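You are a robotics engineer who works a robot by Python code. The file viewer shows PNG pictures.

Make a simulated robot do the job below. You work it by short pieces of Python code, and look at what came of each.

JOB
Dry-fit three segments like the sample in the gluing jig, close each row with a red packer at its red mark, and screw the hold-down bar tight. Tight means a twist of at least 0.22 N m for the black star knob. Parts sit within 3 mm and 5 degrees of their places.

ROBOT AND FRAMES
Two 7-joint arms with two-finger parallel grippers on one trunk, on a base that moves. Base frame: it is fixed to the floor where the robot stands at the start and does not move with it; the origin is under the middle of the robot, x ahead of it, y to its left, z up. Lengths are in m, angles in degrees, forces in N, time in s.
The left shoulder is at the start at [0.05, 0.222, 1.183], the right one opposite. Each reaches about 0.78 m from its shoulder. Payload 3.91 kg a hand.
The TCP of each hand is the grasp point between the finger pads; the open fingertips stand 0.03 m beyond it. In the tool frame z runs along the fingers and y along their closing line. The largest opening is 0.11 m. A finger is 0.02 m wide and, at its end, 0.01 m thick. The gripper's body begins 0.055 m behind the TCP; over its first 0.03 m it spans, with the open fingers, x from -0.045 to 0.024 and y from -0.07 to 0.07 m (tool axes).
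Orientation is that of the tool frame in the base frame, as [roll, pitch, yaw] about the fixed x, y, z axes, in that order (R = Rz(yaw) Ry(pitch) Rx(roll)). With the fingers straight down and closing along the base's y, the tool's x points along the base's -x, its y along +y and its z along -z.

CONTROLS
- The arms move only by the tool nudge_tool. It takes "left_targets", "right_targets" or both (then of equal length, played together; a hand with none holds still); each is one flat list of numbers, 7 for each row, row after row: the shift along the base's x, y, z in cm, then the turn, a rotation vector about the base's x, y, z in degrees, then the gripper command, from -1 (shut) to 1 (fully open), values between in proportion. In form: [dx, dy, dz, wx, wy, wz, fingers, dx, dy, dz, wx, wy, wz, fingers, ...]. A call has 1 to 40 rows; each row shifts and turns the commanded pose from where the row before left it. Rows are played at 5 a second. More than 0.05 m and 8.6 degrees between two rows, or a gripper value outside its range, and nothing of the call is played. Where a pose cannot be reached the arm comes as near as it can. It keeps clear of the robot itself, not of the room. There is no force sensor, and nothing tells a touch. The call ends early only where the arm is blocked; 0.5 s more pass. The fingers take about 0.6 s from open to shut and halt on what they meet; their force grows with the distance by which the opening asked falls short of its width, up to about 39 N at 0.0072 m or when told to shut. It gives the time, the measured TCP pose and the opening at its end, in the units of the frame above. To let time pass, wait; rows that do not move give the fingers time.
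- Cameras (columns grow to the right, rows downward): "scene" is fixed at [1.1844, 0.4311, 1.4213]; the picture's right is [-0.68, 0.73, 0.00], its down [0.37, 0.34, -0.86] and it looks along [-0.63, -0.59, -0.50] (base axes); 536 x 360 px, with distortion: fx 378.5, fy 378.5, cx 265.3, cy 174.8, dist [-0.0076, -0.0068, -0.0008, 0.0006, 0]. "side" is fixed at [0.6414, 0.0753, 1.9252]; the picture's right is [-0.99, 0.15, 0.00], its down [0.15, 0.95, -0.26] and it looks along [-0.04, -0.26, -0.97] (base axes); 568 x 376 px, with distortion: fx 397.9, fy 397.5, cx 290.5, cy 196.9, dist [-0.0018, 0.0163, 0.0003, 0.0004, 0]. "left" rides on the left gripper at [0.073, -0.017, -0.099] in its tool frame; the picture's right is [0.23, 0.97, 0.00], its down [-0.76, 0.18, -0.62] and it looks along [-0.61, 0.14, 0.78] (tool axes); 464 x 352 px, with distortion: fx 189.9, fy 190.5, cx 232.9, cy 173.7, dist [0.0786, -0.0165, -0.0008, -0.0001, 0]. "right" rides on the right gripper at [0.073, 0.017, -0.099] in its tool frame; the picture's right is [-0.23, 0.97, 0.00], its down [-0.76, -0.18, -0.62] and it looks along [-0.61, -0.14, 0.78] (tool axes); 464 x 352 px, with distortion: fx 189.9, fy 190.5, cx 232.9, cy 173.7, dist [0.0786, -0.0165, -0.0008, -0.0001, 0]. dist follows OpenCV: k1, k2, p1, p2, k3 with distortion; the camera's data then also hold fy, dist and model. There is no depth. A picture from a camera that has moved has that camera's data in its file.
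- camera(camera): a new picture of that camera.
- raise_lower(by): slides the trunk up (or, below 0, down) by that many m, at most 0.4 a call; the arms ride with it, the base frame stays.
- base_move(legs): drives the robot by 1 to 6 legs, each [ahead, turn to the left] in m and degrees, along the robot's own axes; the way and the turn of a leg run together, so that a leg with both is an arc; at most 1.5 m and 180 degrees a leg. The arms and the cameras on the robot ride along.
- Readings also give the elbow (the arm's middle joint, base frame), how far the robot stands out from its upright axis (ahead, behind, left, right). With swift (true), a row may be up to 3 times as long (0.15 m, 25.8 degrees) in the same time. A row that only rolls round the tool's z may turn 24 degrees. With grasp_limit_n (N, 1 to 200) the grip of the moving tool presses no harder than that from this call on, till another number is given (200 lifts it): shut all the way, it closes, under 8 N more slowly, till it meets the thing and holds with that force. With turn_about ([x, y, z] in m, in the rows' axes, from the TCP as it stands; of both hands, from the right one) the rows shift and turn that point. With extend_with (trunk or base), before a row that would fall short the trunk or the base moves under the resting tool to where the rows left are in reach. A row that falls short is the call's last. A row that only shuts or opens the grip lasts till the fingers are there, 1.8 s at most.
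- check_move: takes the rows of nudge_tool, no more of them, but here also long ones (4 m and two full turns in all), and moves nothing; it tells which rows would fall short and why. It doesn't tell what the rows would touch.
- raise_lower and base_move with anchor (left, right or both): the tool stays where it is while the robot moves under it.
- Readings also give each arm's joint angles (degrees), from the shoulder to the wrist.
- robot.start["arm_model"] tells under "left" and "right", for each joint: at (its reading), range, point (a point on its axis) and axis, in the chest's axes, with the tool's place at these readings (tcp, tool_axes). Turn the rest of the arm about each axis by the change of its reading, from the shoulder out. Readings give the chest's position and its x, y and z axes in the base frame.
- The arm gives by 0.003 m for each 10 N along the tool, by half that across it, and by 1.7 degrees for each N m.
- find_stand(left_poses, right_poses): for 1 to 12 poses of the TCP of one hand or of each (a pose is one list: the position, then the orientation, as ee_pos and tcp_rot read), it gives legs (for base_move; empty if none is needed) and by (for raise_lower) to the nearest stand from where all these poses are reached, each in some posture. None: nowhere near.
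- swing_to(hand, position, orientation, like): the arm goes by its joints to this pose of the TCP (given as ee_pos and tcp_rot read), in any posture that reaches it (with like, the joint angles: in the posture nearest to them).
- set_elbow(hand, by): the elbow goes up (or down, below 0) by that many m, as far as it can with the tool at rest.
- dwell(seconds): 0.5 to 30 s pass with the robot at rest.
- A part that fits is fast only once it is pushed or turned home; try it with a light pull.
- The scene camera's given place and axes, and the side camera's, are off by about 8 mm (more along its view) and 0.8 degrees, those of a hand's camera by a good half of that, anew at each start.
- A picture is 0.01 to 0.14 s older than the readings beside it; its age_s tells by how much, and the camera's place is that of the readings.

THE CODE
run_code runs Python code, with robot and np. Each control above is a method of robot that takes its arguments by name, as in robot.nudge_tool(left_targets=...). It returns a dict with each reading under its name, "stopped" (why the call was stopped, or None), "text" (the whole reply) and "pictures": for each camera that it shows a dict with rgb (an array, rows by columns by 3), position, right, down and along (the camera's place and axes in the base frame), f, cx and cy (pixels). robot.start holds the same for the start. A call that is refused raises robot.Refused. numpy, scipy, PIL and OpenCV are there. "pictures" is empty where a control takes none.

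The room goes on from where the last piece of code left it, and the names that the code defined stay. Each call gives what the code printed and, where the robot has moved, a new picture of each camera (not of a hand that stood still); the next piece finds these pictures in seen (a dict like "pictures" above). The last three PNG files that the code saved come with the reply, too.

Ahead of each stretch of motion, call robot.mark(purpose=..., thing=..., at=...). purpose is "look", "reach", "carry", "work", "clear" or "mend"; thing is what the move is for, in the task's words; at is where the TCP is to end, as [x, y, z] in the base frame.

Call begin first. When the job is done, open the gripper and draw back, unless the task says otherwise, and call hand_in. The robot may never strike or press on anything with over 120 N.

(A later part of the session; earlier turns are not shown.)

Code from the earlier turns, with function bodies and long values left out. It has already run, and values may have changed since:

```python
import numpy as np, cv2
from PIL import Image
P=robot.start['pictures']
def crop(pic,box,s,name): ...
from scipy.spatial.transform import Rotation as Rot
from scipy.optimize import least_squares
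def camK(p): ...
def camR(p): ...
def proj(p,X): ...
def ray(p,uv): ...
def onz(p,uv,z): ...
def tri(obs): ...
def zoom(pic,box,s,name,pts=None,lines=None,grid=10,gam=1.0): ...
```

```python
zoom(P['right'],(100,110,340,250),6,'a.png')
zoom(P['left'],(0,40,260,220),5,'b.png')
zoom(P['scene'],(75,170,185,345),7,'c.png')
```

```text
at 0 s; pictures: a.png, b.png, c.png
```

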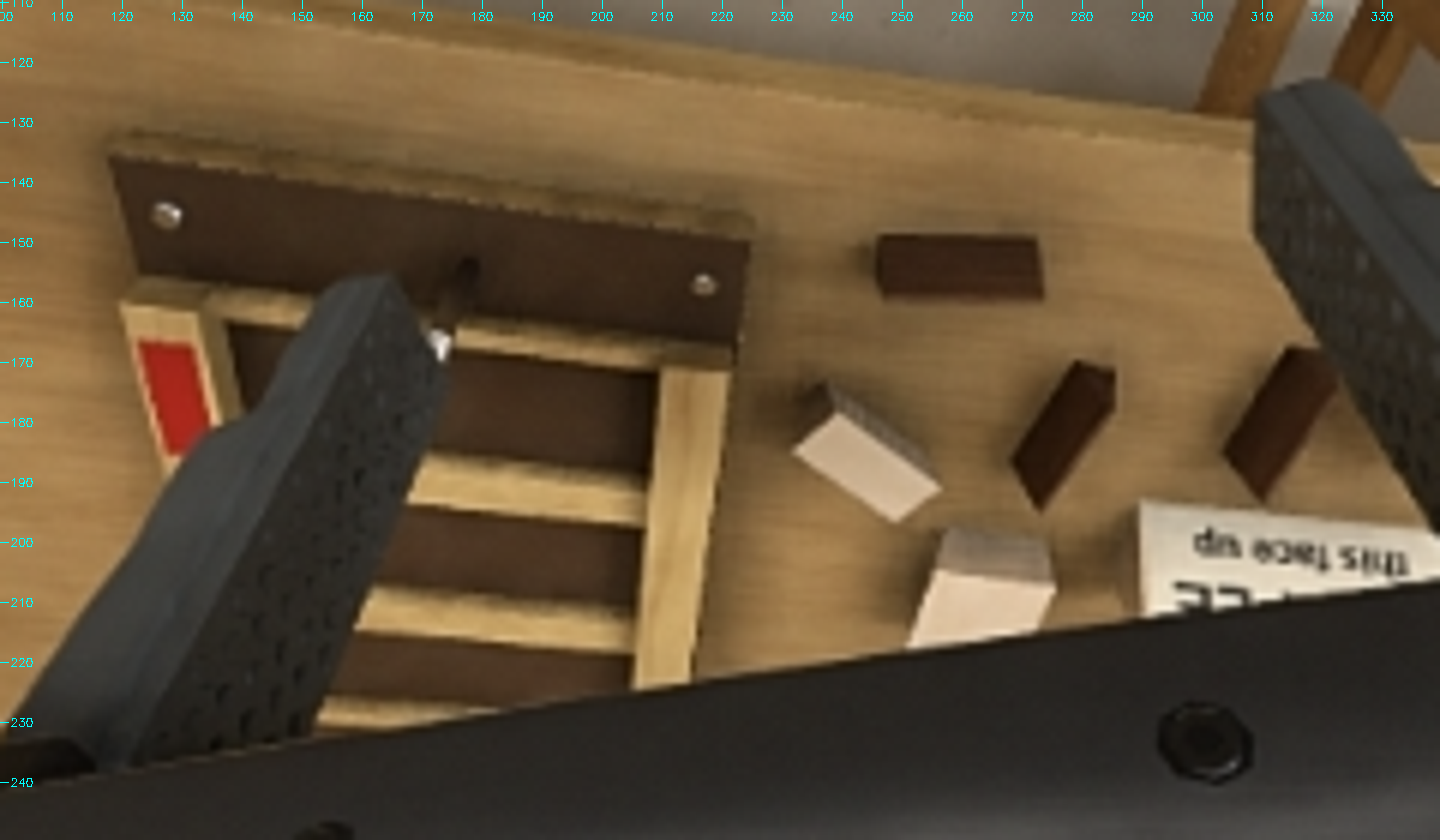

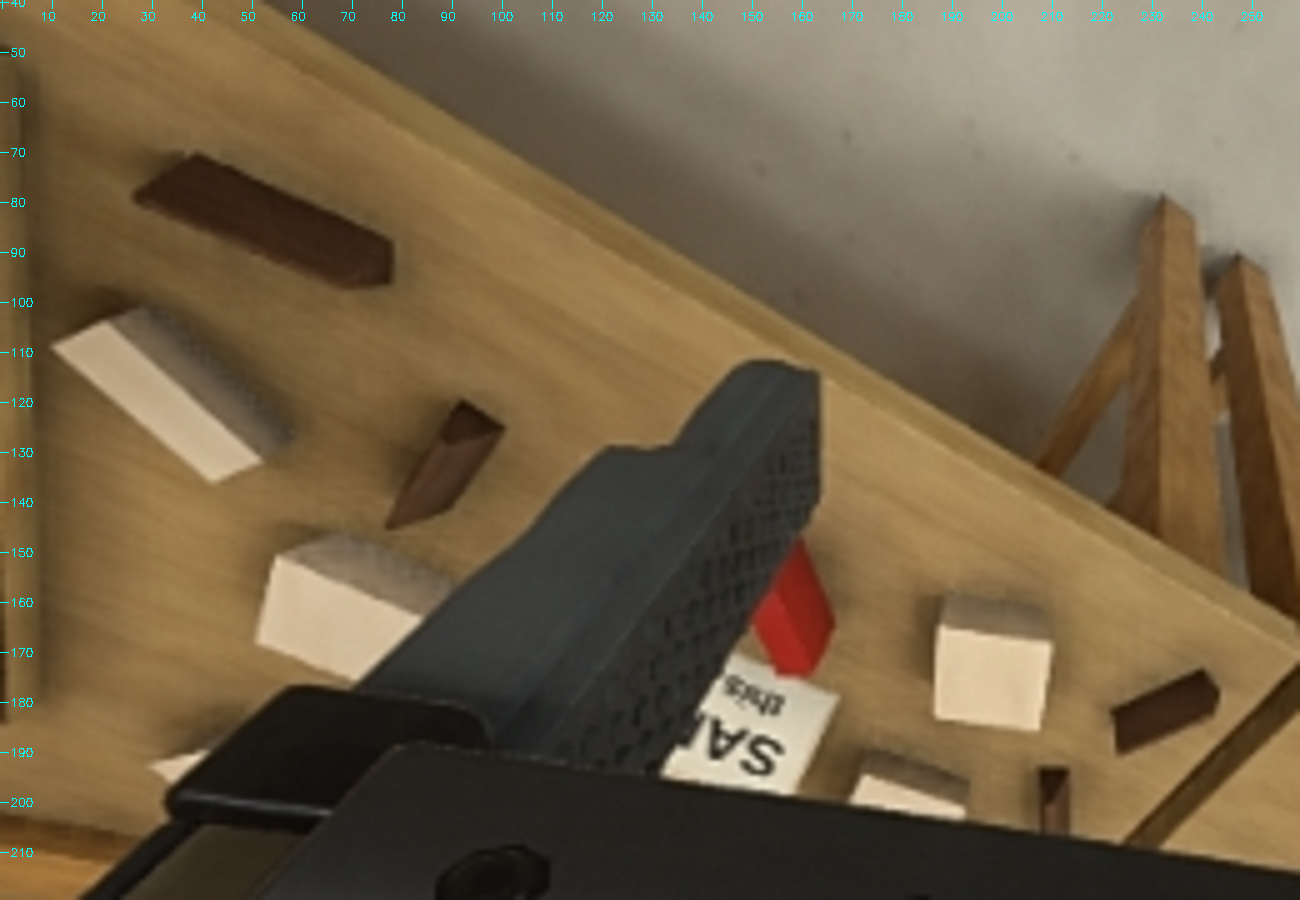

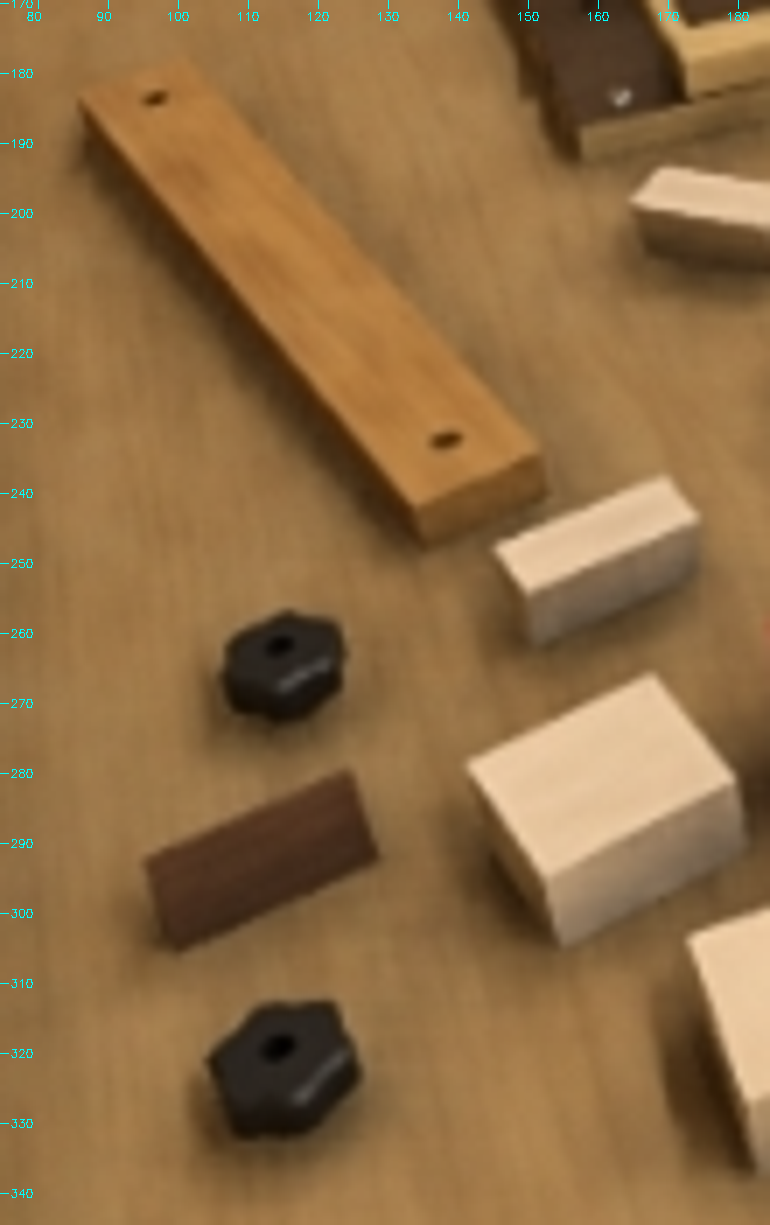

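```python
def Z(x0,y0,s): return lambda X,Y:np.array([x0+(X+.5)/s-.5,y0+(Y+.5)/s-.5])
sa,sb,sc,sd=Z(135,125,8),Z(135,215,8),Z(230,160,8),Z(75,170,7)
da,db,dc=Z(215,75,8),Z(110,195,8),Z(200,195,8)
ra,la=Z(100,110,6),Z(0,40,5)
OB={
's1':dict(scene=sa(132,260),side=da(260,125)),
's2':dict(scene=sa(229,470),side=da(140,558)),
's3':dict(scene=sa(817,120),side=da(1037,275),right=ra(166,214)),
's4':dict(scene=sa(987,290),side=da(945,722),right=ra(704,285)),
'T_samp1':dict(scene=sb(305,712),side=db(388,786)),
'T_samp2':dict(scene=sb(374,900),side=db(335,966)),
'T_samp3':dict(scene=sb(963,675),side=db(758,1067)),
'T_samp4':dict(scene=sb(868,511),side=db(808,880)),
'T_A1':dict(scene=sb(53,512),side=db(349,491)),
'T_A2':dict(scene=sb(143,645),side=db(335,659)),
'T_A3':dict(scene=sb(361,530),side=db(513,658)),
'T_A4':dict(scene=sb(267,409),side=db(525,491)),
'T_B1':dict(scene=sb(630,160),side=db(903,409)),
'T_B2':dict(scene=sb(590,300),side=db(781,541)),
'T_B3':dict(scene=sb(786,308),side=db(898,655)),
'T_B4':dict(scene=sb(818,169),side=db(1020,524)),
'T_C1':dict(scene=sa(426,743),side=db(873,126)),
'T_C2':dict(scene=sa(513,821),side=db(871,282)),
'T_C3':dict(scene=sa(677,745),side=db(1042,276)),
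'T_C4':dict(scene=sa(583,669),side=db(1042,120)),
'T_D1':dict(scene=sa(638,517),side=da(378,895)),
'T_D2':dict(scene=sa(682,592),side=da(336,1040)),
'T_D3':dict(scene=sa(848,556),side=da(498,1080),right=ra(1056,588)),
'T_D4':dict(scene=sa(795,481),side=da(538,936),right=ra(934,569),left=la(276,555)),
'T_E1':dict(scene=sc(250,680),side=dc(366,693)),
'T_E2':dict(scene=sc(366,796),side=dc(342,877)),
'T_E3':dict(scene=sc(528,724),side=dc(509,894)),
'T_E4':dict(scene=sc(403,611),side=dc(529,711)),
'T_F1':dict(scene=sc(605,580),side=dc(688,792),left=la(935,716)),
'T_F2':dict(scene=sc(762,657),side=dc(724,959),left=la(1040,731)),
'T_F3':dict(scene=sc(872,557),side=dc(900,917),left=la(1053,640)),
'T_F4':dict(scene=sc(718,486),side=dc(864,751),left=la(936,626)),
'T_k1a':dict(scene=sa(838,435),side=da(622,891),right=ra(897,522),left=la(213,483)),
'T_k1b':dict(scene=sa(916,438),side=da(677,945),right=ra(942,488),left=la(264,461)),
'T_k1c':dict(scene=sa(942,360),side=da(795,833),right=ra(838,412),left=la(105,320)),
'T_k1d':dict(scene=sa(871,358),side=da(744,782),right=ra(793,451),left=la(52,347)),
'T_k2a':dict(scene=sa(240,595),side=da(22,781)),
'T_k2b':dict(scene=sa(398,620),side=da(116,910)),
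'T_k2c':dict(scene=sa(433,574),side=da(178,864)),
'T_k2d':dict(scene=sa(277,549),side=da(86,737)),
'T_k3a':dict(scene=sb(83,266),side=db(496,243)),
'T_k3b':dict(scene=sb(122,318),side=db(489,328)),
'T_k3c':dict(scene=sb(321,233),side=db(662,332)),
'T_k3d':dict(scene=sb(281,182),side=db(668,248)),
'barh':dict(scene=sd(446,440),side=db(554,50)),
'kn1':dict(scene=sd(281,644),side=db(309,234)),
'kn2':dict(scene=sd(278,1046),side=db(114,669)),
'stud1':dict(scene=sa(172,208),side=da(183,270)),
'stud2':dict(scene=sa(887,66),side=da(994,430)),
'G_samp2':dict(scene=sb(388,982)),
'G_E2':dict(scene=sc(366,876)),
}
def adj(p,d):
    q=dict(p); R=Rot.from_rotvec(d[3:6]).as_matrix()@camR(p)
    q['position']=p['position']+d[:3]; q['right'],q['down'],q['along']=R.T; return q
names=[k for k in OB if len(OB[k])>1]
X0=np.array([tri([(P[c],uv) for c,uv in OB[k].items()])[0] for k in names])
cams=['scene','side','right','left']
def res(x):
    C={c:adj(P[c],x[6*i:6*i+6]) for i,c in enumerate(cams)}
    zt=x[24]; X=x[25:].reshape(-1,3); r=[]
    for i,c in enumerate(cams):
        s=1 if i<2 else .55
        r+=list(x[6*i:6*i+3]/(.005*s))+list(x[6*i+3:6*i+6]/np.radians(.5*s))
    for k,Xk in zip(names,X):
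        for c,uv in OB[k].items(): r+=list((proj(C[c],Xk)[0]-uv)/.35)
        if k.startswith('T_'): r.append((Xk[2]-zt)/.0002)
    return np.array(r)
s=least_squares(res,np.r_[np.zeros(24),X0[4,2],X0.ravel()],loss='soft_l1')
C0={c:adj(P[c],s.x[6*i:6*i+6]) for i,c in enumerate(cams)}
for i,c in enumerate(cams): print(c,s.x[6*i:6*i+3],np.degrees(s.x[6*i+3:6*i+6]))
print('zt',s.x[24],np.sqrt(np.mean(s.fun**2)))
W=dict(zip(names,s.x[25:].reshape(-1,3)))
for k in names: print(k,W[k],[np.round(proj(C0[c],W[k])[0]-uv,1).tolist() for c,uv in OB[k].items()])
for g in ['samp','A','B','C','D','E','F']:
    q=[W[f'T_{g}{i}'] for i in (1,2,3,4)]
    print(g,np.mean(q,0),[round(1000*np.linalg.norm(q[i]-q[(i+1)%4]),1) for i in range(4)],[round(np.degrees(np.arctan2(*(q[(i+1)%4]-q[i])[[1,0]])),1) for i in range(4)])
for g in ['k1','k2','k3']:
    q=[W[f'T_{g}{i}'] for i in 'abcd']
    print(g,np.mean(q,0),[round(1000*np.linalg.norm(q[i]-q[(i+1)%4]),1) for i in range(4)],[round(np.degrees(np.arctan2(*(q[(i+1)%4]-q[i])[[1,0]])),1) for i in range(4)])
for a,b in (('T_samp2','G_samp2'),('T_E2','G_E2')):
    zs=np.linspace(W[a][2]-.05,W[a][2],201); e=[np.linalg.norm(proj(C0['scene'],[*W[a][:2],z])[0]-OB[b]['scene']) for z in zs]; print(a,zs[np.argmin(e)],min(e))
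```

```text
scene [0.0024 0.0057 0.004 ] [-0.492  -0.461   0.1387]
side [-0.0013 -0.0023 -0.0059] [-0.0268 -0.0452 -0.0563]
right [-0.0046  0.0015  0.0001] [-0.0108  0.238   0.2569]
left [ 0.0032 -0.0025  0.0001] [ 0.0275 -0.3016 -0.2324]
zt 0.8903132175965269 0.44989427231090906
s1 [ 0.6732 -0.5435  0.8823] [[0.1, 0.0], [-0.1, -0.0]]
s2 [ 0.7362 -0.382   0.8817] [[0.1, 0.0], [-0.1, -0.1]]
s3 [ 0.4047 -0.4407  0.881 ] [[0.0, -0.0], [-0.0, 0.1], [-0.1, 0.0]]
s4 [ 0.4682 -0.2781  0.8824] [[0.0, 0.1], [0.1, -0.1], [0.0, 0.1]]
T_samp1 [ 0.9656 -0.0065  0.8903] [[-0.1, -0.2], [0.1, 0.3]]
T_samp2 [0.9849 0.0454 0.8903] [[-0.3, -0.1], [0.3, 0.3]]
T_samp3 [0.8589 0.0943 0.8903] [[0.0, 0.1], [0.0, -0.1]]
T_samp4 [0.8383 0.042  0.8903] [[-0.0, -0.2], [-0.1, 0.2]]
T_A1 [ 0.9717 -0.1015  0.8903] [[-0.1, -0.1], [0.1, 0.1]]
T_A2 [ 0.9797 -0.0493  0.8903] [[0.0, 0.1], [0.0, -0.1]]
T_A3 [ 0.9245 -0.0414  0.8903] [[0.3, 0.1], [-0.3, -0.2]]
T_A4 [ 0.9163 -0.093   0.8903] [[0.1, -0.1], [-0.2, 0.0]]
T_B1 [ 0.7924 -0.1006  0.8903] [[-0.0, 0.1], [0.1, -0.0]]
T_B2 [ 0.8361 -0.0644  0.8903] [[0.0, -0.0], [-0.1, -0.0]]
T_B3 [ 0.8033 -0.0237  0.8903] [[0.4, 0.1], [-0.3, -0.3]]
T_B4 [ 0.7597 -0.0587  0.8903] [[0.2, 0.2], [-0.1, -0.3]]
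T_C1 [ 0.7919 -0.1951  0.8903] [[-0.2, -0.2], [0.1, 0.3]]
T_C2 [ 0.7983 -0.1444  0.8903] [[0.1, 0.3], [-0.0, -0.2]]
T_C3 [ 0.7429 -0.1376  0.8903] [[0.1, 0.2], [-0.1, -0.2]]
T_C4 [ 0.7365 -0.1893  0.8903] [[0.0, -0.1], [-0.0, 0.0]]
T_D1 [ 0.6695 -0.2436  0.8903] [[-0.2, 0.0], [0.2, 0.1]]
T_D2 [ 0.6903 -0.1965  0.8903] [[0.0, 0.6], [0.1, -0.2]]
T_D3 [ 0.6393 -0.1743  0.8903] [[-0.1, 0.2], [-0.0, -0.1], [0.0, -0.2]]
T_D4 [ 0.6186 -0.2215  0.8903] [[0.1, -0.1], [0.0, -0.1], [0.3, 0.2], [-0.1, 0.0]]
T_E1 [ 0.7451 -0.0009  0.8903] [[-0.2, -0.2], [0.1, 0.3]]
T_E2 [0.7585 0.053  0.8904] [[-0.1, 0.4], [0.4, -0.1]]
T_E3 [0.7089 0.0657 0.8903] [[0.1, 0.1], [-0.0, -0.1]]
T_E4 [0.6957 0.0113 0.8903] [[0.3, -0.1], [-0.3, -0.1]]
T_F1 [0.6486 0.0439 0.8903] [[0.1, 0.1], [0.2, -0.1], [-0.1, 0.2]]
T_F2 [0.6458 0.0952 0.8903] [[0.1, 0.1], [-0.1, -0.1], [0.0, -0.1]]
T_F3 [0.5895 0.0922 0.8903] [[0.0, -0.2], [0.1, 0.3], [-0.3, 0.2]]
T_F4 [0.5925 0.0405 0.8903] [[-0.3, -0.1], [-0.1, 0.2], [0.1, -0.2]]
T_k1a [ 0.5881 -0.2326  0.8903] [[0.1, -0.1], [0.1, -0.0], [-0.2, 0.1], [0.1, 0.1]]
T_k1b [ 0.573  -0.2114  0.8903] [[-0.3, 0.1], [0.0, -0.2], [0.2, -0.2], [0.0, -0.1]]
T_k1c [ 0.5272 -0.2435  0.8903] [[-0.1, -0.1], [0.0, 0.1], [-0.0, -0.0], [-0.0, 0.0]]
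T_k1d [ 0.542  -0.2642  0.8903] [[0.1, -0.3], [-0.3, 0.1], [-0.2, -0.0], [0.1, -0.1]]
T_k2a [ 0.7843 -0.3025  0.8903] [[-0.1, -0.2], [0.0, 0.1]]
T_k2b [ 0.7585 -0.2526  0.8903] [[0.2, -0.0], [-0.2, -0.1]]
T_k2c [ 0.7355 -0.2655  0.8903] [[0.1, 0.0], [-0.1, -0.1]]
T_k2d [ 0.761  -0.3154  0.8903] [[0.0, 0.0], [-0.0, -0.0]]
T_k3a [ 0.9188 -0.175   0.8903] [[-0.2, -0.2], [0.1, 0.3]]
T_k3b [ 0.9232 -0.1482  0.8903] [[0.1, 0.2], [0.0, -0.1]]
T_k3c [ 0.868  -0.1381  0.8903] [[0.2, 0.0], [-0.2, -0.1]]
T_k3d [ 0.8631 -0.1649  0.8903] [[-0.1, -0.1], [0.0, 0.1]]
barh [ 0.8968 -0.241   0.8821] [[0.0, 0.0], [-0.0, -0.0]]
kn1 [ 0.9813 -0.1896  0.8844] [[-0.1, -0.0], [0.1, 0.0]]
kn2 [ 1.0518 -0.0577  0.8838] [[-0.0, -0.0], [0.0, 0.0]]
stud1 [ 0.7027 -0.4545  0.9461] [[-0.5, -0.1], [0.3, 0.2]]
stud2 [ 0.4435 -0.3557  0.944 ] [[-0.2, -0.0], [0.1, 0.1]]
samp [0.9119 0.0438 0.8903] [np.float64(55.4), np.float64(135.2), np.float64(56.2), np.float64(136.2)] [np.float64(69.6), np.float64(158.8), np.float64(-111.5), np.float64(-20.9)]
A [ 0.948  -0.0713  0.8903] [np.float64(52.8), np.float64(55.8), np.float64(52.2), np.float64(56.1)] [np.float64(81.3), np.float64(171.9), np.float64(-99.0), np.float64(-8.7)]
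B [ 0.7979 -0.0618  0.8903] [np.float64(56.7), np.float64(52.2), np.float64(55.9), np.float64(53.2)] [np.float64(39.6), np.float64(128.8), np.float64(-141.3), np.float64(-52.1)]
C [ 0.7674 -0.1666  0.8903] [np.float64(51.2), np.float64(55.9), np.float64(52.0), np.float64(55.7)] [np.float64(82.7), np.float64(173.0), np.float64(-97.0), np.float64(-6.1)]
D [ 0.6544 -0.209   0.8903] [np.float64(51.5), np.float64(55.6), np.float64(51.5), np.float64(55.5)] [np.float64(66.2), np.float64(156.5), np.float64(-113.7), np.float64(-23.4)]
E [0.727  0.0323 0.8903] [np.float64(55.5), np.float64(51.3), np.float64(56.0), np.float64(50.9)] [np.float64(76.0), np.float64(165.6), np.float64(-103.6), np.float64(-13.9)]
F [0.6191 0.068  0.8903] [np.float64(51.3), np.float64(56.4), np.float64(51.8), np.float64(56.2)] [np.float64(93.1), np.float64(-177.0), np.float64(-86.6), np.float64(3.5)]
k1 [ 0.5576 -0.2379  0.8903] [np.float64(26.0), np.float64(55.9), np.float64(25.5), np.float64(55.9)] [np.float64(125.6), np.float64(-145.0), np.float64(-54.5), np.float64(34.5)]
k2 [ 0.7598 -0.284   0.8903] [np.float64(56.1), np.float64(26.3), np.float64(56.0), np.float64(26.6)] [np.float64(117.3), np.float64(-150.7), np.float64(-62.9), np.float64(29.1)]
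k3 [ 0.8933 -0.1566  0.8903] [np.float64(27.2), np.float64(56.1), np.float64(27.2), np.float64(56.6)] [np.float64(80.6), np.float64(169.7), np.float64(-100.5), np.float64(-10.3)]
T_samp2 0.8635586845849409 0.03484983839035845
T_E2 0.8641006744887129 0.16650480260721998
at 0 s; pictures: none, as the robot has not moved
```

```python
import time
ZT=0.864
S,D=C0['scene'],C0['side']
ang=np.degrees(np.arctan2(*(W['s1']+W['s2']-W['s3']-W['s4'])[[1,0]])); print('jig ang',ang)
ua=np.array([np.cos(np.radians(ang)),np.sin(np.radians(ang)),0]); va=np.array([-ua[1],ua[0],0])
Jc=(W['s1']+W['s2']+W['s3']+W['s4'])/4
def J(X): X=np.array(X); return np.round(1000*np.array([(X-Jc)@ua,(X-Jc)@va,X[2]-ZT]),1)
print('Jc',Jc,Jc@ua,Jc@va)
for k in ['s1','s2','s3','s4','stud1','stud2','kn1','kn2','barh']: print(k,J(W[k]))
def t2(n,a,b): 
    X,e=tri([(S,a),(D,b)]); print(n,X,J(X),e); return X
t2('plate far-left',sa(72,258),da(218,82))
t2('plate near-left',sa(184,507),da(76,588))
t2('plate near-right',sa(1045,299),da(990,768))
t2('plate far-right',sa(842,103),da(1095,253))
t2('fence1 top outer L',sa(305,432),da(191,592))
t2('fence1 top inner L',sa(286,397),da(210,522))
t2('fence1 top outer R',sa(938,284),da(868,731))
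t2('fence1 top inner R',sa(914,255),da(882,660))
t2('fence2 top outer L',sa(185,195),da(329,80))
t2('fence2 top inner L',sa(196,222),da(314,143))
t2('fence2 top outer R',sa(746,83),da(984,207))
t2('fence2 top inner R',sa(763,104),da(970,269))
t2('div1 a',sa(378,207),da(499,192))
t2('div1 b',sa(425,198),da(560,203))
t2('div2 a',sa(568,168),da(719,236))
t2('div2 b',sa(612,159),da(779,247))
t2('red1',sa(284,187),da(428,128));t2('red2',sa(480,148),da(646,170));t2('red3',sa(668,110),da(864,214))
t2('pk1 a',sb(400,354),db(592,543));t2('pk1 b',sb(452,326),db(640,546));t2('pk1 c',sb(497,490),db(564,727));t2('pk1 d',sb(551,461),db(614,731))
t2('pk2 a',sb(696,403),db(729,743));t2('pk2 b',sb(736,437),db(729,803));t2('pk2 c',sb(914,333),db(916,791));t2('pk2 d',sb(873,300),db(916,733))
t2('pk3 a',sc(479,398),dc(733,568));t2('pk3 b',sc(528,408),dc(760,614));t2('pk3 c',sc(592,312),dc(911,523));t2('pk3 d',sc(547,302),dc(887,480))
t2('sign',sc(95,258),dc(554,187));t2('sign',sc(290,498),dc(466,607))
for uv in [(386,0),(366,105),(345,225),(319.5,361)]: X=onz(D,uv,ZT)[0];print('edge',X,J(X))
for uv in [(150,15),(100,215)]: X=onz(D,uv,ZT)[0];print('back',X,J(X))
print('foot',onz(D,(403,228),0.05),'knee',onz(D,(445,220),.55),'hip',onz(D,(482,240),.85),onz(D,(482,240),.75))
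for n,uv in dict(w1=da(928,975),w2=da(703,1102),w3=dc(825,384),w4=dc(486,1052),w5=dc(789,1150),w6=db(208,445)).items():
    X=onz(D,uv,ZT+.01)[0];print(n,X,J(X))
print('bar hole2',onz(D,(183,107.6),.882),J(onz(D,(183,107.6),.882)[0]))
for p in ([1.052,-0.058,0.9],[0.98,-0.19,0.9],[0.95,-0.07,0.9]):
    print(p,robot.find_stand(left_poses=[p+[180,0,160]])['text'])
```

```text
jig ang -21.07421819067254
Jc [ 0.5706 -0.4111  0.8818] 0.6802327059645881 -0.17841352419157835
s1 [143.4 -86.7  18.3]
s2 [144.1  86.7  17.7]
s3 [-144.1  -87.3   17. ]
s4 [-143.4   87.3   18.4]
stud1 [138.9   7.   82.1]
stud2 [-138.5    6.    80. ]
kn1 [303.6 354.3  20.4]
kn2 [321.9 502.8  19.8]
barh [243.3 276.   18.1]
plate far-left [ 0.6866 -0.5647  0.8809] [ 163.5 -101.6   16.9] [array([0.2, 0.1]), array([-0.2, -0.1])]
plate near-left [ 0.7596 -0.3745  0.8808] [163.2 102.1  16.8] [array([0.1, 0. ]), array([-0., -0.])]
plate near-right [ 0.4558 -0.2597  0.8805] [-161.5  100.    16.5] [array([-0., -0.]), array([0., 0.])]
plate far-right [ 0.3822 -0.4481  0.8787] [-162.5 -102.3   14.7] [array([0.2, 0. ]), array([-0.2, -0.2])]
fence1 top outer L [ 0.7185 -0.3592  0.8983] [119.4 101.6  34.3] [array([-0., -0.]), array([0., 0.])]
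fence1 top inner L [ 0.709  -0.3841  0.8983] [119.4  75.   34.3] [array([0., 0.]), array([-0., -0.])]
fence1 top outer R [ 0.4977 -0.2737  0.8984] [-117.4  102.    34.4] [array([0.1, 0. ]), array([-0.1, -0.1])]
fence1 top inner R [ 0.488  -0.2975  0.8986] [-117.9   76.3   34.6] [array([-0.2, -0. ]), array([0.1, 0.1])]
fence2 top outer L [ 0.6452 -0.5468  0.8994] [118.4 -99.8  35.4] [array([-0.2, -0.1]), array([0.2, 0.2])]
fence2 top inner L [ 0.6544 -0.5236  0.8986] [118.7 -74.9  34.6] [array([0., 0.]), array([-0., -0.])]
fence2 top outer R [ 0.4225 -0.463   0.8972] [-119.5 -101.7   33.2] [array([0.3, 0.1]), array([-0.3, -0.2])]
fence2 top inner R [ 0.4325 -0.4401  0.8977] [-118.4  -76.8   33.7] [array([0.5, 0.1]), array([-0.5, -0.4])]
div1 a [ 0.5905 -0.4976  0.8903] [ 49.6 -73.6  26.3] [array([-0.4, -0.1]), array([0.4, 0.3])]
div1 b [ 0.5703 -0.4921  0.8883] [ 28.8 -75.7  24.3] [array([0., 0.]), array([-0., -0.])]
div2 a [ 0.5158 -0.4695  0.8893] [-30.1 -74.2  25.3] [array([-0.1, -0. ]), array([0.1, 0.1])]
div2 b [ 0.496  -0.4637  0.8877] [-50.7 -75.9  23.7] [array([0.3, 0.1]), array([-0.3, -0.2])]
red1 [ 0.6135 -0.5236  0.8985] [ 80.5 -89.5  34.5] [array([0.1, 0. ]), array([-0.1, -0.1])]
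red2 [ 0.5388 -0.4951  0.8981] [  0.6 -89.8  34.1] [array([0.1, 0. ]), array([-0.1, -0.1])]
red3 [ 0.4649 -0.4653  0.8987] [-79.2 -88.6  34.7] [array([0., 0.]), array([-0., -0.])]
pk1 a [ 0.8914 -0.0702  0.9058] [176.8 433.4  41.8] [array([-0.5, -0.1]), array([0.3, 0.2])]
pk1 b [ 0.8767 -0.0672  0.9069] [162.  430.9  42.9] [array([-0.1, -0. ]), array([0.1, 0.1])]
pk1 c [ 0.9044 -0.0146  0.9072] [168.9 490.   43.2] [array([-0.5, -0.1]), array([0.3, 0.2])]
pk1 d [ 0.8897 -0.0115  0.9076] [154.1 487.5  43.6] [array([-0.1, -0. ]), array([0., 0.])]
pk2 a [ 0.8541 -0.0017  0.9076] [117.4 483.9  43.6] [array([-0.5, -0.1]), array([0.3, 0.3])]
pk2 b [0.8559 0.0159 0.9093] [112.7 501.   45.3] [array([-0.2, -0. ]), array([0.1, 0.1])]
pk2 c [0.7996 0.0203 0.9066] [ 58.6 484.9  42.6] [array([0.3, 0. ]), array([-0.2, -0.2])]
pk2 d [0.7976 0.003  0.9057] [ 63.  468.1  41.7] [array([0.2, 0. ]), array([-0.1, -0.1])]
pk3 a [ 0.6249 -0.0215  0.9084] [-89.4 383.1  44.4] [array([0.3, 0. ]), array([-0.2, -0.2])]
pk3 b [ 0.6193 -0.0067  0.9089] [-100.   394.9   44.9] [array([0.6, 0.1]), array([-0.4, -0.4])]
pk3 c [ 0.5668 -0.0262  0.9077] [-141.9  357.8   43.7] [array([-0., -0.]), array([0., 0.])]
pk3 d [ 0.5718 -0.0404  0.9075] [-132.2  346.3   43.5] [array([-0.2, -0. ]), array([0.1, 0.1])]
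sign [ 0.6619 -0.1472  0.9206] [ -9.7 279.1  56.6] [array([-0.5, -0.1]), array([0.4, 0.3])]
sign [ 0.7081 -0.0205  0.9195] [-12.1 413.9  55.5] [array([-0.2, -0. ]), array([0.1, 0.1])]
edge [ 0.198  -0.8033  0.864 ] [-206.6 -500.     0. ]
edge [ 0.3352 -0.452   0.864 ] [-204.9 -122.9    0. ]
edge [ 0.4638 -0.1098  0.864 ] [-208.   242.8    0. ]
edge [0.5909 0.2163 0.864 ] [-206.6  592.7    0. ]
back [ 0.9413 -0.8629  0.864 ] [ 508.3 -288.3    0. ]
back [ 1.1159 -0.2396  0.864 ] [447.2 356.1   0. ]
foot [[ 0.0577 -0.1939  0.05  ]] knee [[ 0.0616 -0.1277  0.55  ]] hip [[ 0.1039 -0.0148  0.85  ]] [[ 0.0537 -0.023   0.75  ]]
w1 [ 0.4893 -0.1918  0.874 ] [-154.7  175.3   10. ]
w2 [ 0.5721 -0.1599  0.874 ] [-88.9 235.   10. ]
w3 [ 0.5847 -0.0789  0.874 ] [-106.2  315.1   10. ]
w4 [0.7235 0.112  0.874 ] [-45.4 543.1  10. ]
w5 [0.6345 0.1552 0.874 ] [-143.9  551.4   10. ]
w6 [ 1.0219 -0.1268  0.874 ] [318.9 427.6  10. ]
bar hole2 [[ 0.8623 -0.5164  0.882 ]] [310.1   6.6  18. ]
[1.052, -0.058, 0.9] legs: [[0.3, 0.0], [0.0, -60.0]]
by: -0.1
[0.98, -0.19, 0.9] legs: [[0.3, 0.0], [0.0, -90.0]]
by: -0.2
[0.95, -0.07, 0.9] legs: [[0.3, 0.0], [0.0, -60.0]]
by: 0.0
at 0 s; pictures: scene, side
```

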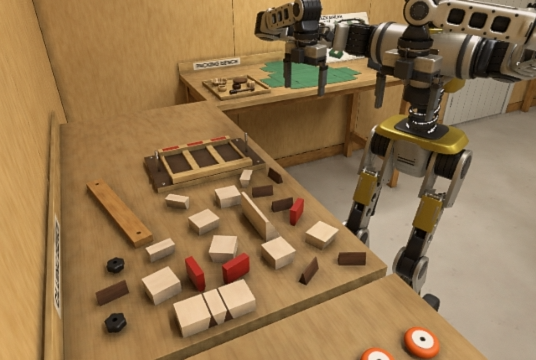

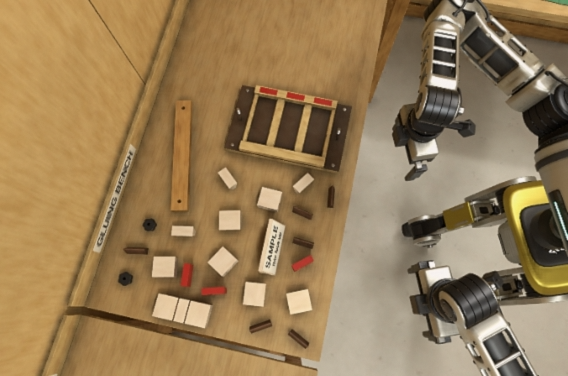

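```python
zoom(P['scene'],(330,90,500,330),5,'a.png')
zoom(P['side'],(390,150,568,376),5,'b.png')
zoom(P['right'],(0,0,464,200),3,'c.png',grid=20)
```

```text
at 0 s; pictures: a.png, b.png, c.png
```

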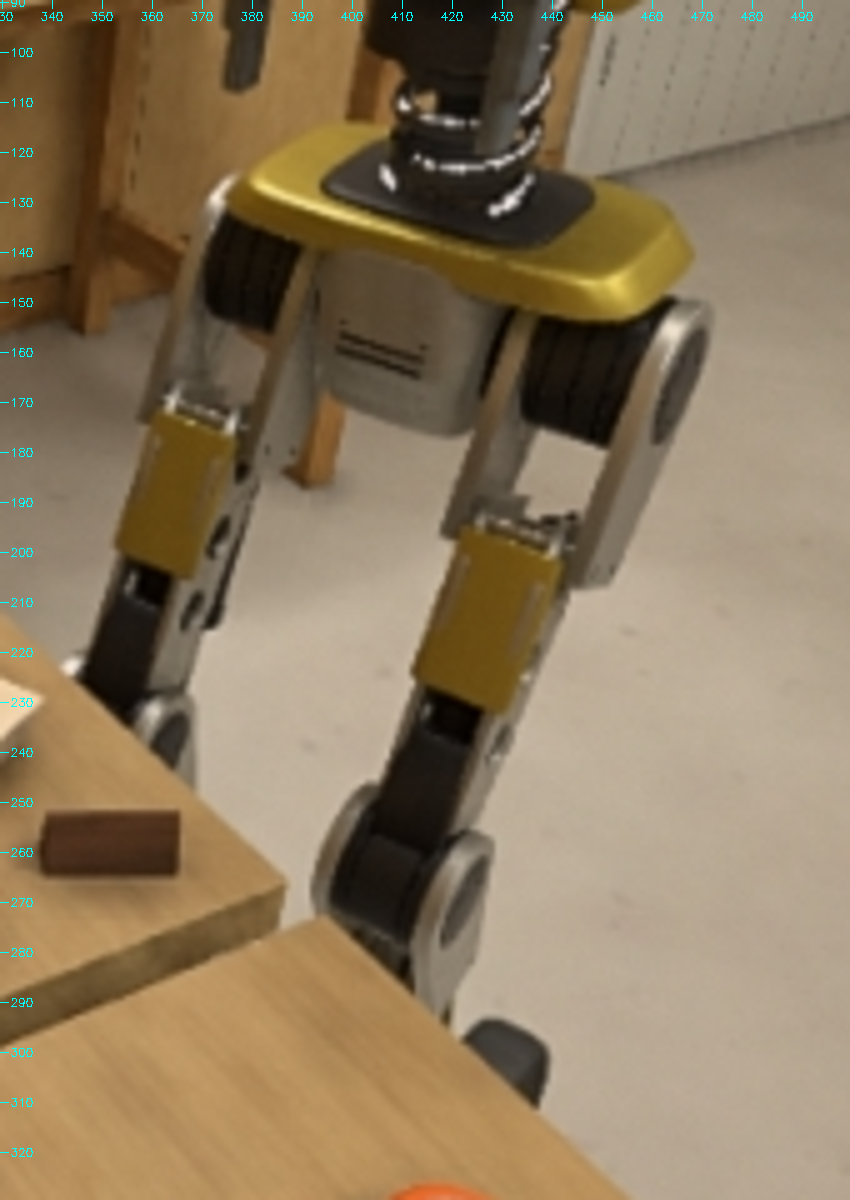

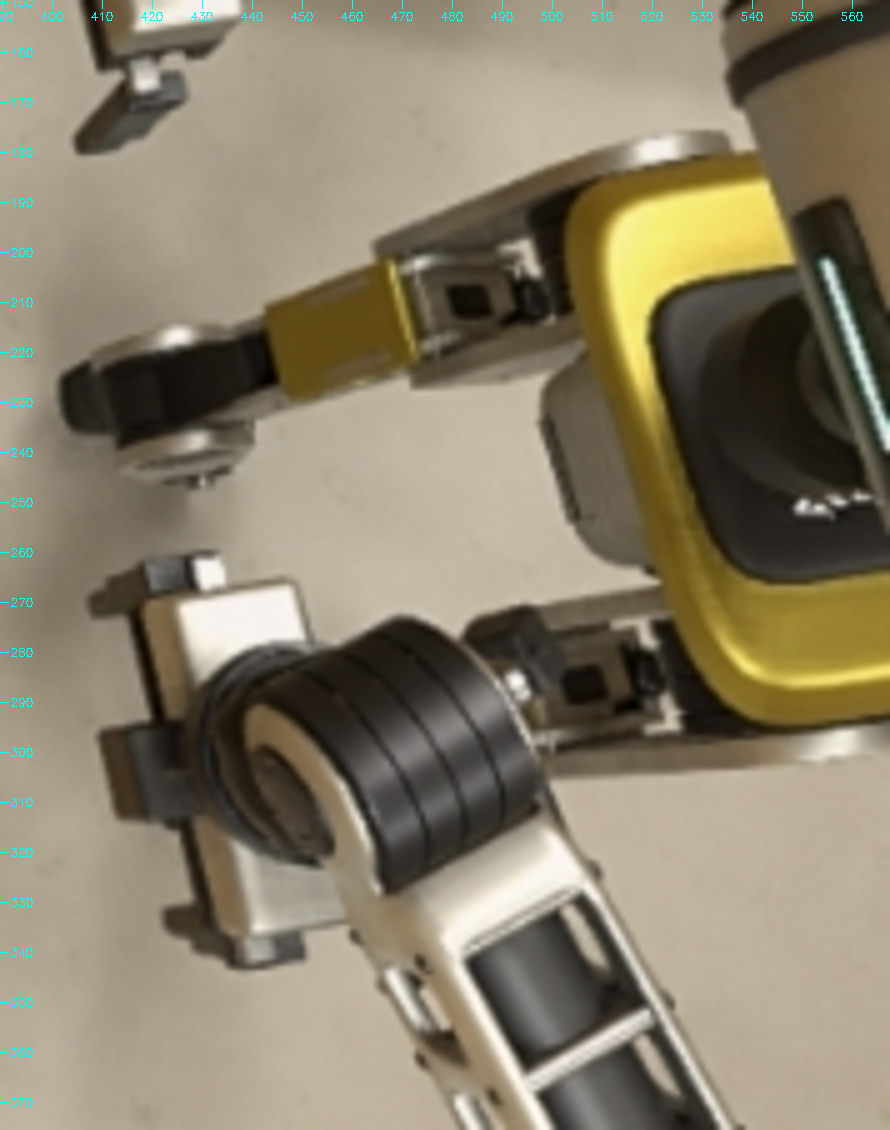

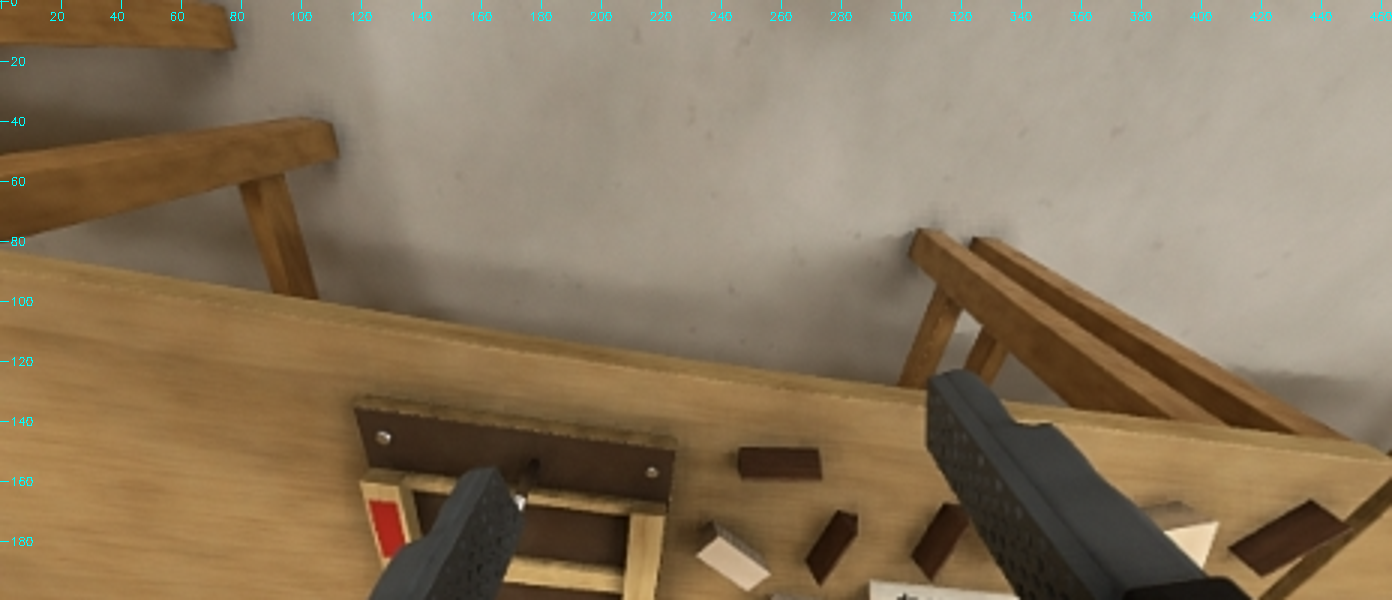

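```python
e1,e2,e3=Z(330,90,5),Z(390,150,5),Z(0,0,3)
def t3(n,a,b):
    X,e=tri([(S,a),(D,b)]); print(n,X,e); return X
t3('thigh plate top outer',e1(155,405),e2(390,262))
t3('thigh plate bot outer',e1(117,548),e2(266,307))
t3('thigh plate bot inner',e1(192,578),e2(290,398))
t3('knee inner hub',e1(168,742),e2(188,462))
t3('belly slot',e1(340,350),e2(545,425))
t3('hip front right',e1(232,205),e2(572,205))
t3('hip front left',e1(590,315),e2(740,712))
for uv in [e3(338,158),e3(318,118),e3(918,230),e3(910,258),e3(976,238)]:
    X=onz(C0['right'],uv,0)[0]; print('leg',X,X@ua,X@va)
AM=robot.start['arm_model']
def fk(hand,q,full=False):
    m=AM[hand]; R=np.eye(3); t=np.zeros(3); pts=[];axs=[]
    for i in range(7):
        p=np.array(m['point'][i]);a=np.array(m['axis'][i]);a=a/np.linalg.norm(a)
        pts.append(R@p+t);axs.append(R@a)
        Ri=Rot.from_rotvec(a*np.radians(q[i]-m['at'][i])).as_matrix()
        t=R@(p-Ri@p)+t; R=R@Ri
    T=np.array(m['tool_axes']).T
    out=(R@np.array(m['tcp'])+t,R@T)
    return out+(np.array(pts),np.array(axs)) if full else out
def ik(hand,p,R,q0,it=80):
    q=np.array(q0,float); rg=np.array(AM[hand]['range']); mid=rg.mean(1); half=(rg[:,1]-rg[:,0])/2
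    for k in range(it):
        pp,RR,pts,axs=fk(hand,q,True)
        e=np.r_[p-pp,0.3*Rot.from_matrix(R@RR.T).as_rotvec()]
        Jm=np.vstack([np.cross(axs,pp-pts).T,0.3*axs.T])
        Ji=Jm.T@np.linalg.inv(Jm@Jm.T+1e-4*np.eye(6))
        x=(q-mid)/half
        dq=Ji@e+((np.eye(7)-Ji@Jm)@(-0.3*x**5) if k<it-15 else 0)
        n=np.abs(dq).max()
        if n>.3: dq*=.3/n
        q=np.clip(q+np.degrees(dq),rg[:,0]+2,rg[:,1]-2)
    return q,np.linalg.norm(e)
print(fk('left',robot.start['left_joint angles']))
```

```text
thigh plate top outer [ 0.0515 -0.1495  0.7211] [array([0.7, 0. ]), array([-0.6, -0.6])]
thigh plate bot outer [ 0.0861 -0.1503  0.6095] [array([-0., -0.]), array([0., 0.])]
thigh plate bot inner [ 0.0868 -0.0863  0.6119] [array([-0.2, -0. ]), array([0.1, 0.2])]
knee inner hub [ 0.1185 -0.0688  0.4842] [array([0.2, 0. ]), array([-0.2, -0.2])]
belly slot [ 0.0304 -0.0277  0.8027] [array([ 0.5, -0. ]), array([-0.4, -0.4])]
hip front right [ 0.02   -0.1325  0.8779] [array([-0.7,  0. ]), array([0.7, 0.6])]
hip front left [0.023  0.1301 0.8815] [array([ 2.8, -0.3]), array([-2.6, -2.7])]
leg [ 0.27   -0.8469  0.    ] 0.5564806022088736 -0.6931503547400564
leg [ 0.2147 -0.844   0.    ] 0.503871672427396 -0.7103464361480378
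leg [0.6054 0.148  0.    ] 0.5116666378267046 0.3558179000271962
leg [0.6515 0.1344 0.    ] 0.559582433747765 0.3596265552194619
leg [0.6461 0.2539 0.    ] 0.5115665620497106 0.46923846047871787
(array([ 0.3902,  0.1048, -0.0434]), array([[-1.    , -0.0027,  0.0012],
       [-0.0027,  1.    , -0.0012],
       [-0.0012, -0.0012, -1.    ]]))
at 0 s; pictures: none, as the robot has not moved
```

```python
src=r'''
from scipy.spatial import ConvexHull
from scipy.ndimage import map_coordinates, gaussian_filter
def Rz(a): a=np.radians(a); return np.array([[np.cos(a),-np.sin(a),0],[np.sin(a),np.cos(a),0],[0,0,1.]])
def prism(prof,w,y0=0):
    # prof: (x,z) polygon; extruded along y
    return np.array([[x,y0+s*w/2,z] for s in (-1,1) for x,z in prof],float)
def box(x0,x1,y0,y1,z0,z1): return prism([(x0,z0),(x1,z0),(x1,z1),(x0,z1)],y1-y0,(y0+y1)/2)
def topo(V):
    n=len(V)//2
    F=[list(range(n)),list(range(n,2*n))]+[[i,(i+1)%n,(i+1)%n+n,i+n] for i in range(n)]
    E=[(i,(i+1)%n,0,2+i) for i in range(n)]+[(i+n,(i+1)%n+n,1,2+i) for i in range(n)]+[(i,i+n,2+i,2+(i-1)%n) for i in range(n)]
    return F,E
def planes(V):
    F,E=topo(V); c=V.mean(0); N=[]
    for f in F:
        n=np.cross(V[f[1]]-V[f[0]],V[f[2]]-V[f[0]]); n/=np.linalg.norm(n)
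        if n@(V[f[0]]-c)<0:n=-n
        N.append([*n,n@V[f[0]]])
    return np.array(N)
def blocked(o,X,PL,eps=0.0006):
    d=X-o; L=np.linalg.norm(d,axis=1); d=d/L[:,None]; out=np.zeros(len(X),bool)
    for N in PL:
        den=d@N[:,:3].T; num=N[:,3]-N[:,:3]@o
        with np.errstate(divide='ignore',invalid='ignore'): t=num/den
        tin=np.where(den<0,t,-9).max(1); tout=np.where(den>0,t,9).min(1)
        out|=(tin<tout-1e-5)&(tin<L-eps)&(tout>0)
    return out
def shape(kind,G):
    H=G['H'];w=G['w'];u=G['uc']
    if kind=='big': L=G['L']; return [prism([(-L/2,0),(L/2-u,0),(L/2,H),(-L/2,H)],w)]   # undercut on +x
    if kind=='key': L=G['K']; return [prism([(-L/2+u,0),(L/2-u,0),(L/2,H),(-L/2,H)],w)]
    if kind=='wedge': t=G['t']; return [prism([(-t/2-u,0),(t/2+u,0),(t/2,H),(-t/2,H)],w)]
    if kind=='pack': t=G['pt'];c=G['pc'];h=G['ph'];ch=G['pch']; return [prism([(-t/2+c,0),(t/2-c,0),(t/2,ch),(t/2,h),(-t/2,h),(-t/2,ch)],G['pw'])]
    if kind=='bar': return [box(-G['bw']/2,G['bw']/2,-G['bl']/2,G['bl']/2,0,G['bh'])]
    if kind=='sign': return [prism([(-.004,0),(.034,0),(.004,.056),(-.004,.056)],.138)]
    if kind=='samp':
        L,K,t=G['L'],G['K'],G['t']; a=K/2+t+L/2
        b=shape('big',G)[0]; wd=shape('wedge',G)[0]
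        return [b+[-a,0,0],b*[-1,1,1]+[a,0,0],shape('key',G)[0],wd+[K/2+t/2,0,0],wd-[K/2+t/2,0,0]]
    if kind=='jig':
        h=G['jh'];l=G['jl']/2;f=G['jf'];fh=G['jfh'];dh=G['jdh'];c=G['jc']/2;p=G['jp'];o=G['jo'];v=G['jv']
        return [box(-G['ju'],G['ju'],-v,v,0,h),box(-o,o,l,f,h,h+fh),box(-o,o,-f,-l,h,h+fh),
                box(c,p-c,-l,l,h,h+dh),box(-p+c,-c,-l,l,h,h+dh),box(p+c,o,-l,l,h,h+dh),box(-o,-p-c,-l,l,h,h+dh)]
def verts(ob,G):
    if 'R' in ob: R=ob['R']
    else: R=Rz(ob['yaw'])
    t=np.array([ob['x'],ob['y'],G['zt']+ob.get('dz',0)+(G['jh'] if ob.get('inj') else 0)])
    return [V@R.T+t for V in shape(ob['kind'],G)]
def grip_polys(pic):
    if 'tcp' not in pic: return []
    p,R,w=pic['tcp']; out=[]
    for s in (-1,1):
        out.append(box(-.0125,.0125,*sorted((s*(w/2-.0015),s*(w/2+.014))),0.0,.033))
        out.append(box(-.015,.015,*sorted((s*(w/2-.0015),s*(w/2+.024))),-.06,0.008))
    out.append(box(-.05,.028,-.085,.085,-.09,-.049))
    return [V@R.T+p for V in out]
def samples(pic,OBJ,G,which,step=2.0,rng=2.5,minstr=6,extra=[]):
    allV={k:verts(o,G) for k,o in OBJ.items()}
    PL=[planes(V) for k in allV for V in allV[k]]+[planes(V) for V in grip_polys(pic)+extra]
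    if 'flt' not in pic: pic['flt']=[gaussian_filter(pic['rgb'][...,c].astype(float),.5) for c in range(3)]
    o=pic['position']; Hh,Ww=pic['rgb'].shape[:2]; out=[]
    for k in which:
        rows=[]
        for vi,V in enumerate(allV[k]):
            F,E=topo(V); N=planes(V); front=(N[:,:3]@o-N[:,3])>0
            Vc=(V-o)@camR(pic)
            for a,b,f1,f2 in E:
                if not(front[f1] or front[f2]): continue
                if min(Vc[a,2],Vc[b,2])<.02 or max(np.linalg.norm(Vc[[a,b],:2],axis=1)/Vc[[a,b],2])>1.7: continue
                if front[f1] and front[f2] and N[f1,:3]@N[f2,:3]>.8: continue
                uv=proj(pic,V[[a,b]]); Lp=np.linalg.norm(uv[1]-uv[0])
                if Lp<5: continue
                n=int(min(25,max(1,(Lp-4)/step)))
                for t in (2+(np.arange(n)+.5)/n*(Lp-4))/Lp: rows.append((vi,a,b,t))
        if not rows: continue
        rows=np.array(rows); vi,a,b=rows[:,:3].astype(int).T; t=rows[:,3]
        A=np.array([allV[k][i][j] for i,j in zip(vi,a)]);B=np.array([allV[k][i][j] for i,j in zip(vi,b)])
        X=A+(B-A)*t[:,None]; uv=proj(pic,X); tg=proj(pic,X+(B-A)*1e-3)-uv; tg/=np.linalg.norm(tg,axis=1)[:,None]; nr=tg[:,::-1]*[1,-1]
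        ok=~blocked(o,X,PL)&(uv[:,0]>4)&(uv[:,0]<Ww-5)&(uv[:,1]>4)&(uv[:,1]<Hh-5)
        if pic.get('mask') is not None: ok&=~pic['mask'][np.clip(uv[:,1].astype(int),0,Hh-1),np.clip(uv[:,0].astype(int),0,Ww-1)]
        ss=np.arange(-rng-1,rng+1.01,.25)
        prof=np.zeros((len(X),len(ss),3))
        for dt in (-.8,0,.8):
            q=uv[:,None]+nr[:,None]*ss[None,:,None]+tg[:,None]*dt
            for c in range(3): prof[...,c]+=map_coordinates(pic['flt'][c],[q[...,1],q[...,0]],order=1,mode='nearest')/3
        g=np.linalg.norm(prof[:,4:]-prof[:,:-4],axis=2); sg=ss[2:-2]
        ismax=(g[:,2:-2]>=g[:,1:-3])&(g[:,2:-2]>=g[:,3:-1])
        sc=np.where(ismax,g[:,2:-2]*np.exp(-.5*(sg[2:-2]/(rng*.6))**2),0); j=sc.argmax(1)+2; I=np.arange(len(X))
        g0,g1,g2=g[I,j-2],g[I,j],g[I,j+2]
        off=sg[j]+np.clip(.5*(g0-g2)/(g0-2*g1+g2-1e-9),-1,1)*.5
        ok&=(sc.max(1)>0)&(g1>minstr)
        if ok.sum(): out.append(dict(k=k,vi=vi[ok],a=a[ok],b=b[ok],t=t[ok],nr=nr[ok],m=(uv+nr*off[:,None])[ok],w=np.clip(g1[ok]/35,0,1),off=off[ok]))
    return out
def sres(pic,s,ob,G):
    Vs=verts(ob,G); n=max(len(V) for V in Vs); V=np.array(Vs)
    A=V[s['vi'],s['a']];B=V[s['vi'],s['b']]
    return ((proj(pic,A+(B-A)*s['t'][:,None])-s['m'])*s['nr']).sum(1)*s['w']
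def wire(pic,OBJ,G,which=None):
    allV={k:verts(o,G) for k,o in OBJ.items()}
    PL=[planes(V) for k in allV for V in allV[k]]+[planes(V) for V in grip_polys(pic)]; L=[]; o=pic['position']
    for k in (which or allV):
        for V in allV[k]:
            Vc=(V-o)@camR(pic)
            for a,b,_,_ in topo(V)[1]:
                if min(Vc[a,2],Vc[b,2])<.02 or max(np.linalg.norm(Vc[[a,b],:2],axis=1)/Vc[[a,b],2])>1.7: continue
                X=V[a]+(V[b]-V[a])*np.linspace(0,1,13)[:,None]; ok=~blocked(o,X,PL); uv=proj(pic,X)
                L+=[uv[i:i+2] for i in range(12) if ok[i] and ok[i+1]]
    return L
def fitobj(pics,OBJ,G,k,keys=('x','y','yaw'),rngs=(3,2,1.5),verbose=True):
    ob=OBJ[k]; sc=np.array([1. if q=='yaw' else 1e-3 for q in keys])
    for rng in rngs:
        SS=[(p,s) for p in pics for s in samples(p,OBJ,G,[k],rng=rng)]
        if not SS: print(k,'not seen'); return None
        x0=np.array([ob.get(q,0) for q in keys])
        def f(x):
            o=dict(ob); o.update(zip(keys,x0+x*sc)); return np.concatenate([sres(p,s,o,G) for p,s in SS]+[x*.03])
        r=least_squares(f,np.zeros(len(keys)),loss='soft_l1',f_scale=.3,diff_step=None)
        ob.update(zip(keys,map(float,x0+r.x*sc)))
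    if verbose: print(k,{q:round(ob[q],4) for q in keys},'n',len(r.fun),'rms',round(float(np.sqrt(np.mean(r.fun**2))),2))
    return r
'''
exec(src)
G=dict(zt=.864,H=.026,w=.056,uc=.007,L=.052,K=.0265,t=.0025,pt=.016,pc=.003,ph=.043,pch=.01,pw=.056,bw=.045,bl=.32,bh=.018,
 jh=.0165,jl=.151,jf=.1015,jfh=.018,jdh=.008,jc=.059,jp=.080,jo=.119,jv=.102,ju=.163)
def cen(g,ids): return np.mean([W[f'T_{g}{i}'] for i in ids],0)
OBJ={}
def add(n,kind,c,yaw): OBJ[n]=dict(kind=kind,x=float(c[0]),y=float(c[1]),yaw=float(yaw))
add('jig','jig',Jc,ang)
for g,y in dict(A=81,B=38.5+90,C=83,D=66.3,E=-14,F=93.3).items(): add(g,'big',cen(g,'1234'),y)
for g,y in dict(k1=125.5,k2=29,k3=80).items(): add(g,'key',cen(g,'abcd'),y)
add('samp','samp',cen('samp','1234'),-21)
add('sign','sign',(.685,-.084),159)
add('p1','pack',(.8906,-.0409),-13);add('p2','pack',(.8268,.0094),85);add('p3','pack',(.5957,-.0237),110)
add('bar','bar',((.8968+.8623)/2,(-.241-.5164)/2),-7.1)
for n,(a,b) in dict(w1=(da(936,890),da(922,1058)),w2=(da(622,1068),da(778,1135)),w3=(dc(745,360),dc(906,408)),w4=(dc(402,1080),dc(570,1020)),w5=(dc(720,1090),dc(860,1208)),w6=(db(120,440),db(300,448))).items():
    A_,B_=onz(D,[a,b],ZT+.01); add(n,'wedge',(A_+B_)/2,np.degrees(np.arctan2(*(B_-A_)[[1,0]]))+90)
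for k in OBJ:
    if k=='sign': continue
    if OBJ[k]['kind']=='big':
        o=dict(OBJ[k]);best=None
        for d in (0,180):
            OBJ[k]=dict(o,yaw=(o['yaw']+d+180)%360-180); r=fitobj([S,D],OBJ,G,k)
            c=r.cost/len(r.fun); print('    ',c)
            if best is None or c<best[0]: best=(c,OBJ[k])
        OBJ[k]=best[1]
    else: fitobj([S,D],OBJ,G,k)
zoom(S,(135,215,305,345),8,'a.png',lines=wire(S,OBJ,G))
zoom(S,(230,160,380,295),8,'b.png',lines=wire(S,OBJ,G))
zoom(S,(135,125,305,240),8,'c.png',lines=wire(S,OBJ,G))
```

```text
jig {'x': 0.5706, 'y': -0.4112, 'yaw': -21.2141} n 855 rms 0.46
A {'x': 0.9482, 'y': -0.0717, 'yaw': 81.2225} n 99 rms 0.22
     0.015003268100329944
A {'x': 0.9482, 'y': -0.0718, 'yaw': -98.9398} n 114 rms 0.27
     0.021299242514935094
B {'x': 0.7981, 'y': -0.0622, 'yaw': 129.0999} n 83 rms 0.39
     0.03673756851356187
B {'x': 0.7982, 'y': -0.0624, 'yaw': -50.8728} n 97 rms 0.47
     0.04648548740817997
C {'x': 0.7678, 'y': -0.1669, 'yaw': 83.2493} n 81 rms 0.37
     0.03268987798886562
C {'x': 0.7679, 'y': -0.1672, 'yaw': -97.4948} n 92 rms 0.57
     0.06615076976659552
D {'x': 0.6546, 'y': -0.2091, 'yaw': 66.4286} n 69 rms 0.42
     0.04194703189584722
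D {'x': 0.6546, 'y': -0.2092, 'yaw': -113.933} n 76 rms 0.33
     0.026201097513026503
E {'x': 0.7274, 'y': 0.0319, 'yaw': -14.5313} n 93 rms 0.33
     0.028555600908080056
E {'x': 0.7272, 'y': 0.032, 'yaw': 165.6831} n 90 rms 0.13
     0.007657900212121782
F {'x': 0.6193, 'y': 0.0677, 'yaw': 92.6939} n 88 rms 0.21
     0.01393011924338336
F {'x': 0.6193, 'y': 0.0677, 'yaw': -87.4127} n 84 rms 0.18
     0.012145859714254702
k1 {'x': 0.5581, 'y': -0.2381, 'yaw': 125.1335} n 41 rms 0.14
k2 {'x': 0.7605, 'y': -0.2846, 'yaw': 26.8898} n 49 rms 0.2
k3 {'x': 0.8933, 'y': -0.157, 'yaw': 79.8142} n 67 rms 0.18
samp {'x': 0.9119, 'y': 0.0438, 'yaw': -21.0649} n 372 rms 0.36
p1 {'x': 0.8907, 'y': -0.0406, 'yaw': -14.0664} n 71 rms 0.17
p2 {'x': 0.8268, 'y': 0.009, 'yaw': 85.4405} n 78 rms 0.29
p3 {'x': 0.5956, 'y': -0.0245, 'yaw': 109.1668} n 57 rms 0.26
bar {'x': 0.8804, 'y': -0.3753, 'yaw': -6.8996} n 167 rms 0.43
w1 {'x': 0.489, 'y': -0.1911, 'yaw': 165.3637} n 51 rms 0.4
w2 {'x': 0.5736, 'y': -0.1611, 'yaw': 237.3658} n 60 rms 0.34
w3 {'x': 0.5861, 'y': -0.081, 'yaw': 243.4779} n 65 rms 0.42
w4 {'x': 0.7235, 'y': 0.1116, 'yaw': -79.4454} n 74 rms 0.6
w5 {'x': 0.6348, 'y': 0.1552, 'yaw': 222.6756} n 81 rms 0.51
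w6 {'x': 1.0222, 'y': -0.128, 'yaw': 259.4087} n 89 rms 0.52
at 0 s; pictures: a.png, b.png, c.png
```

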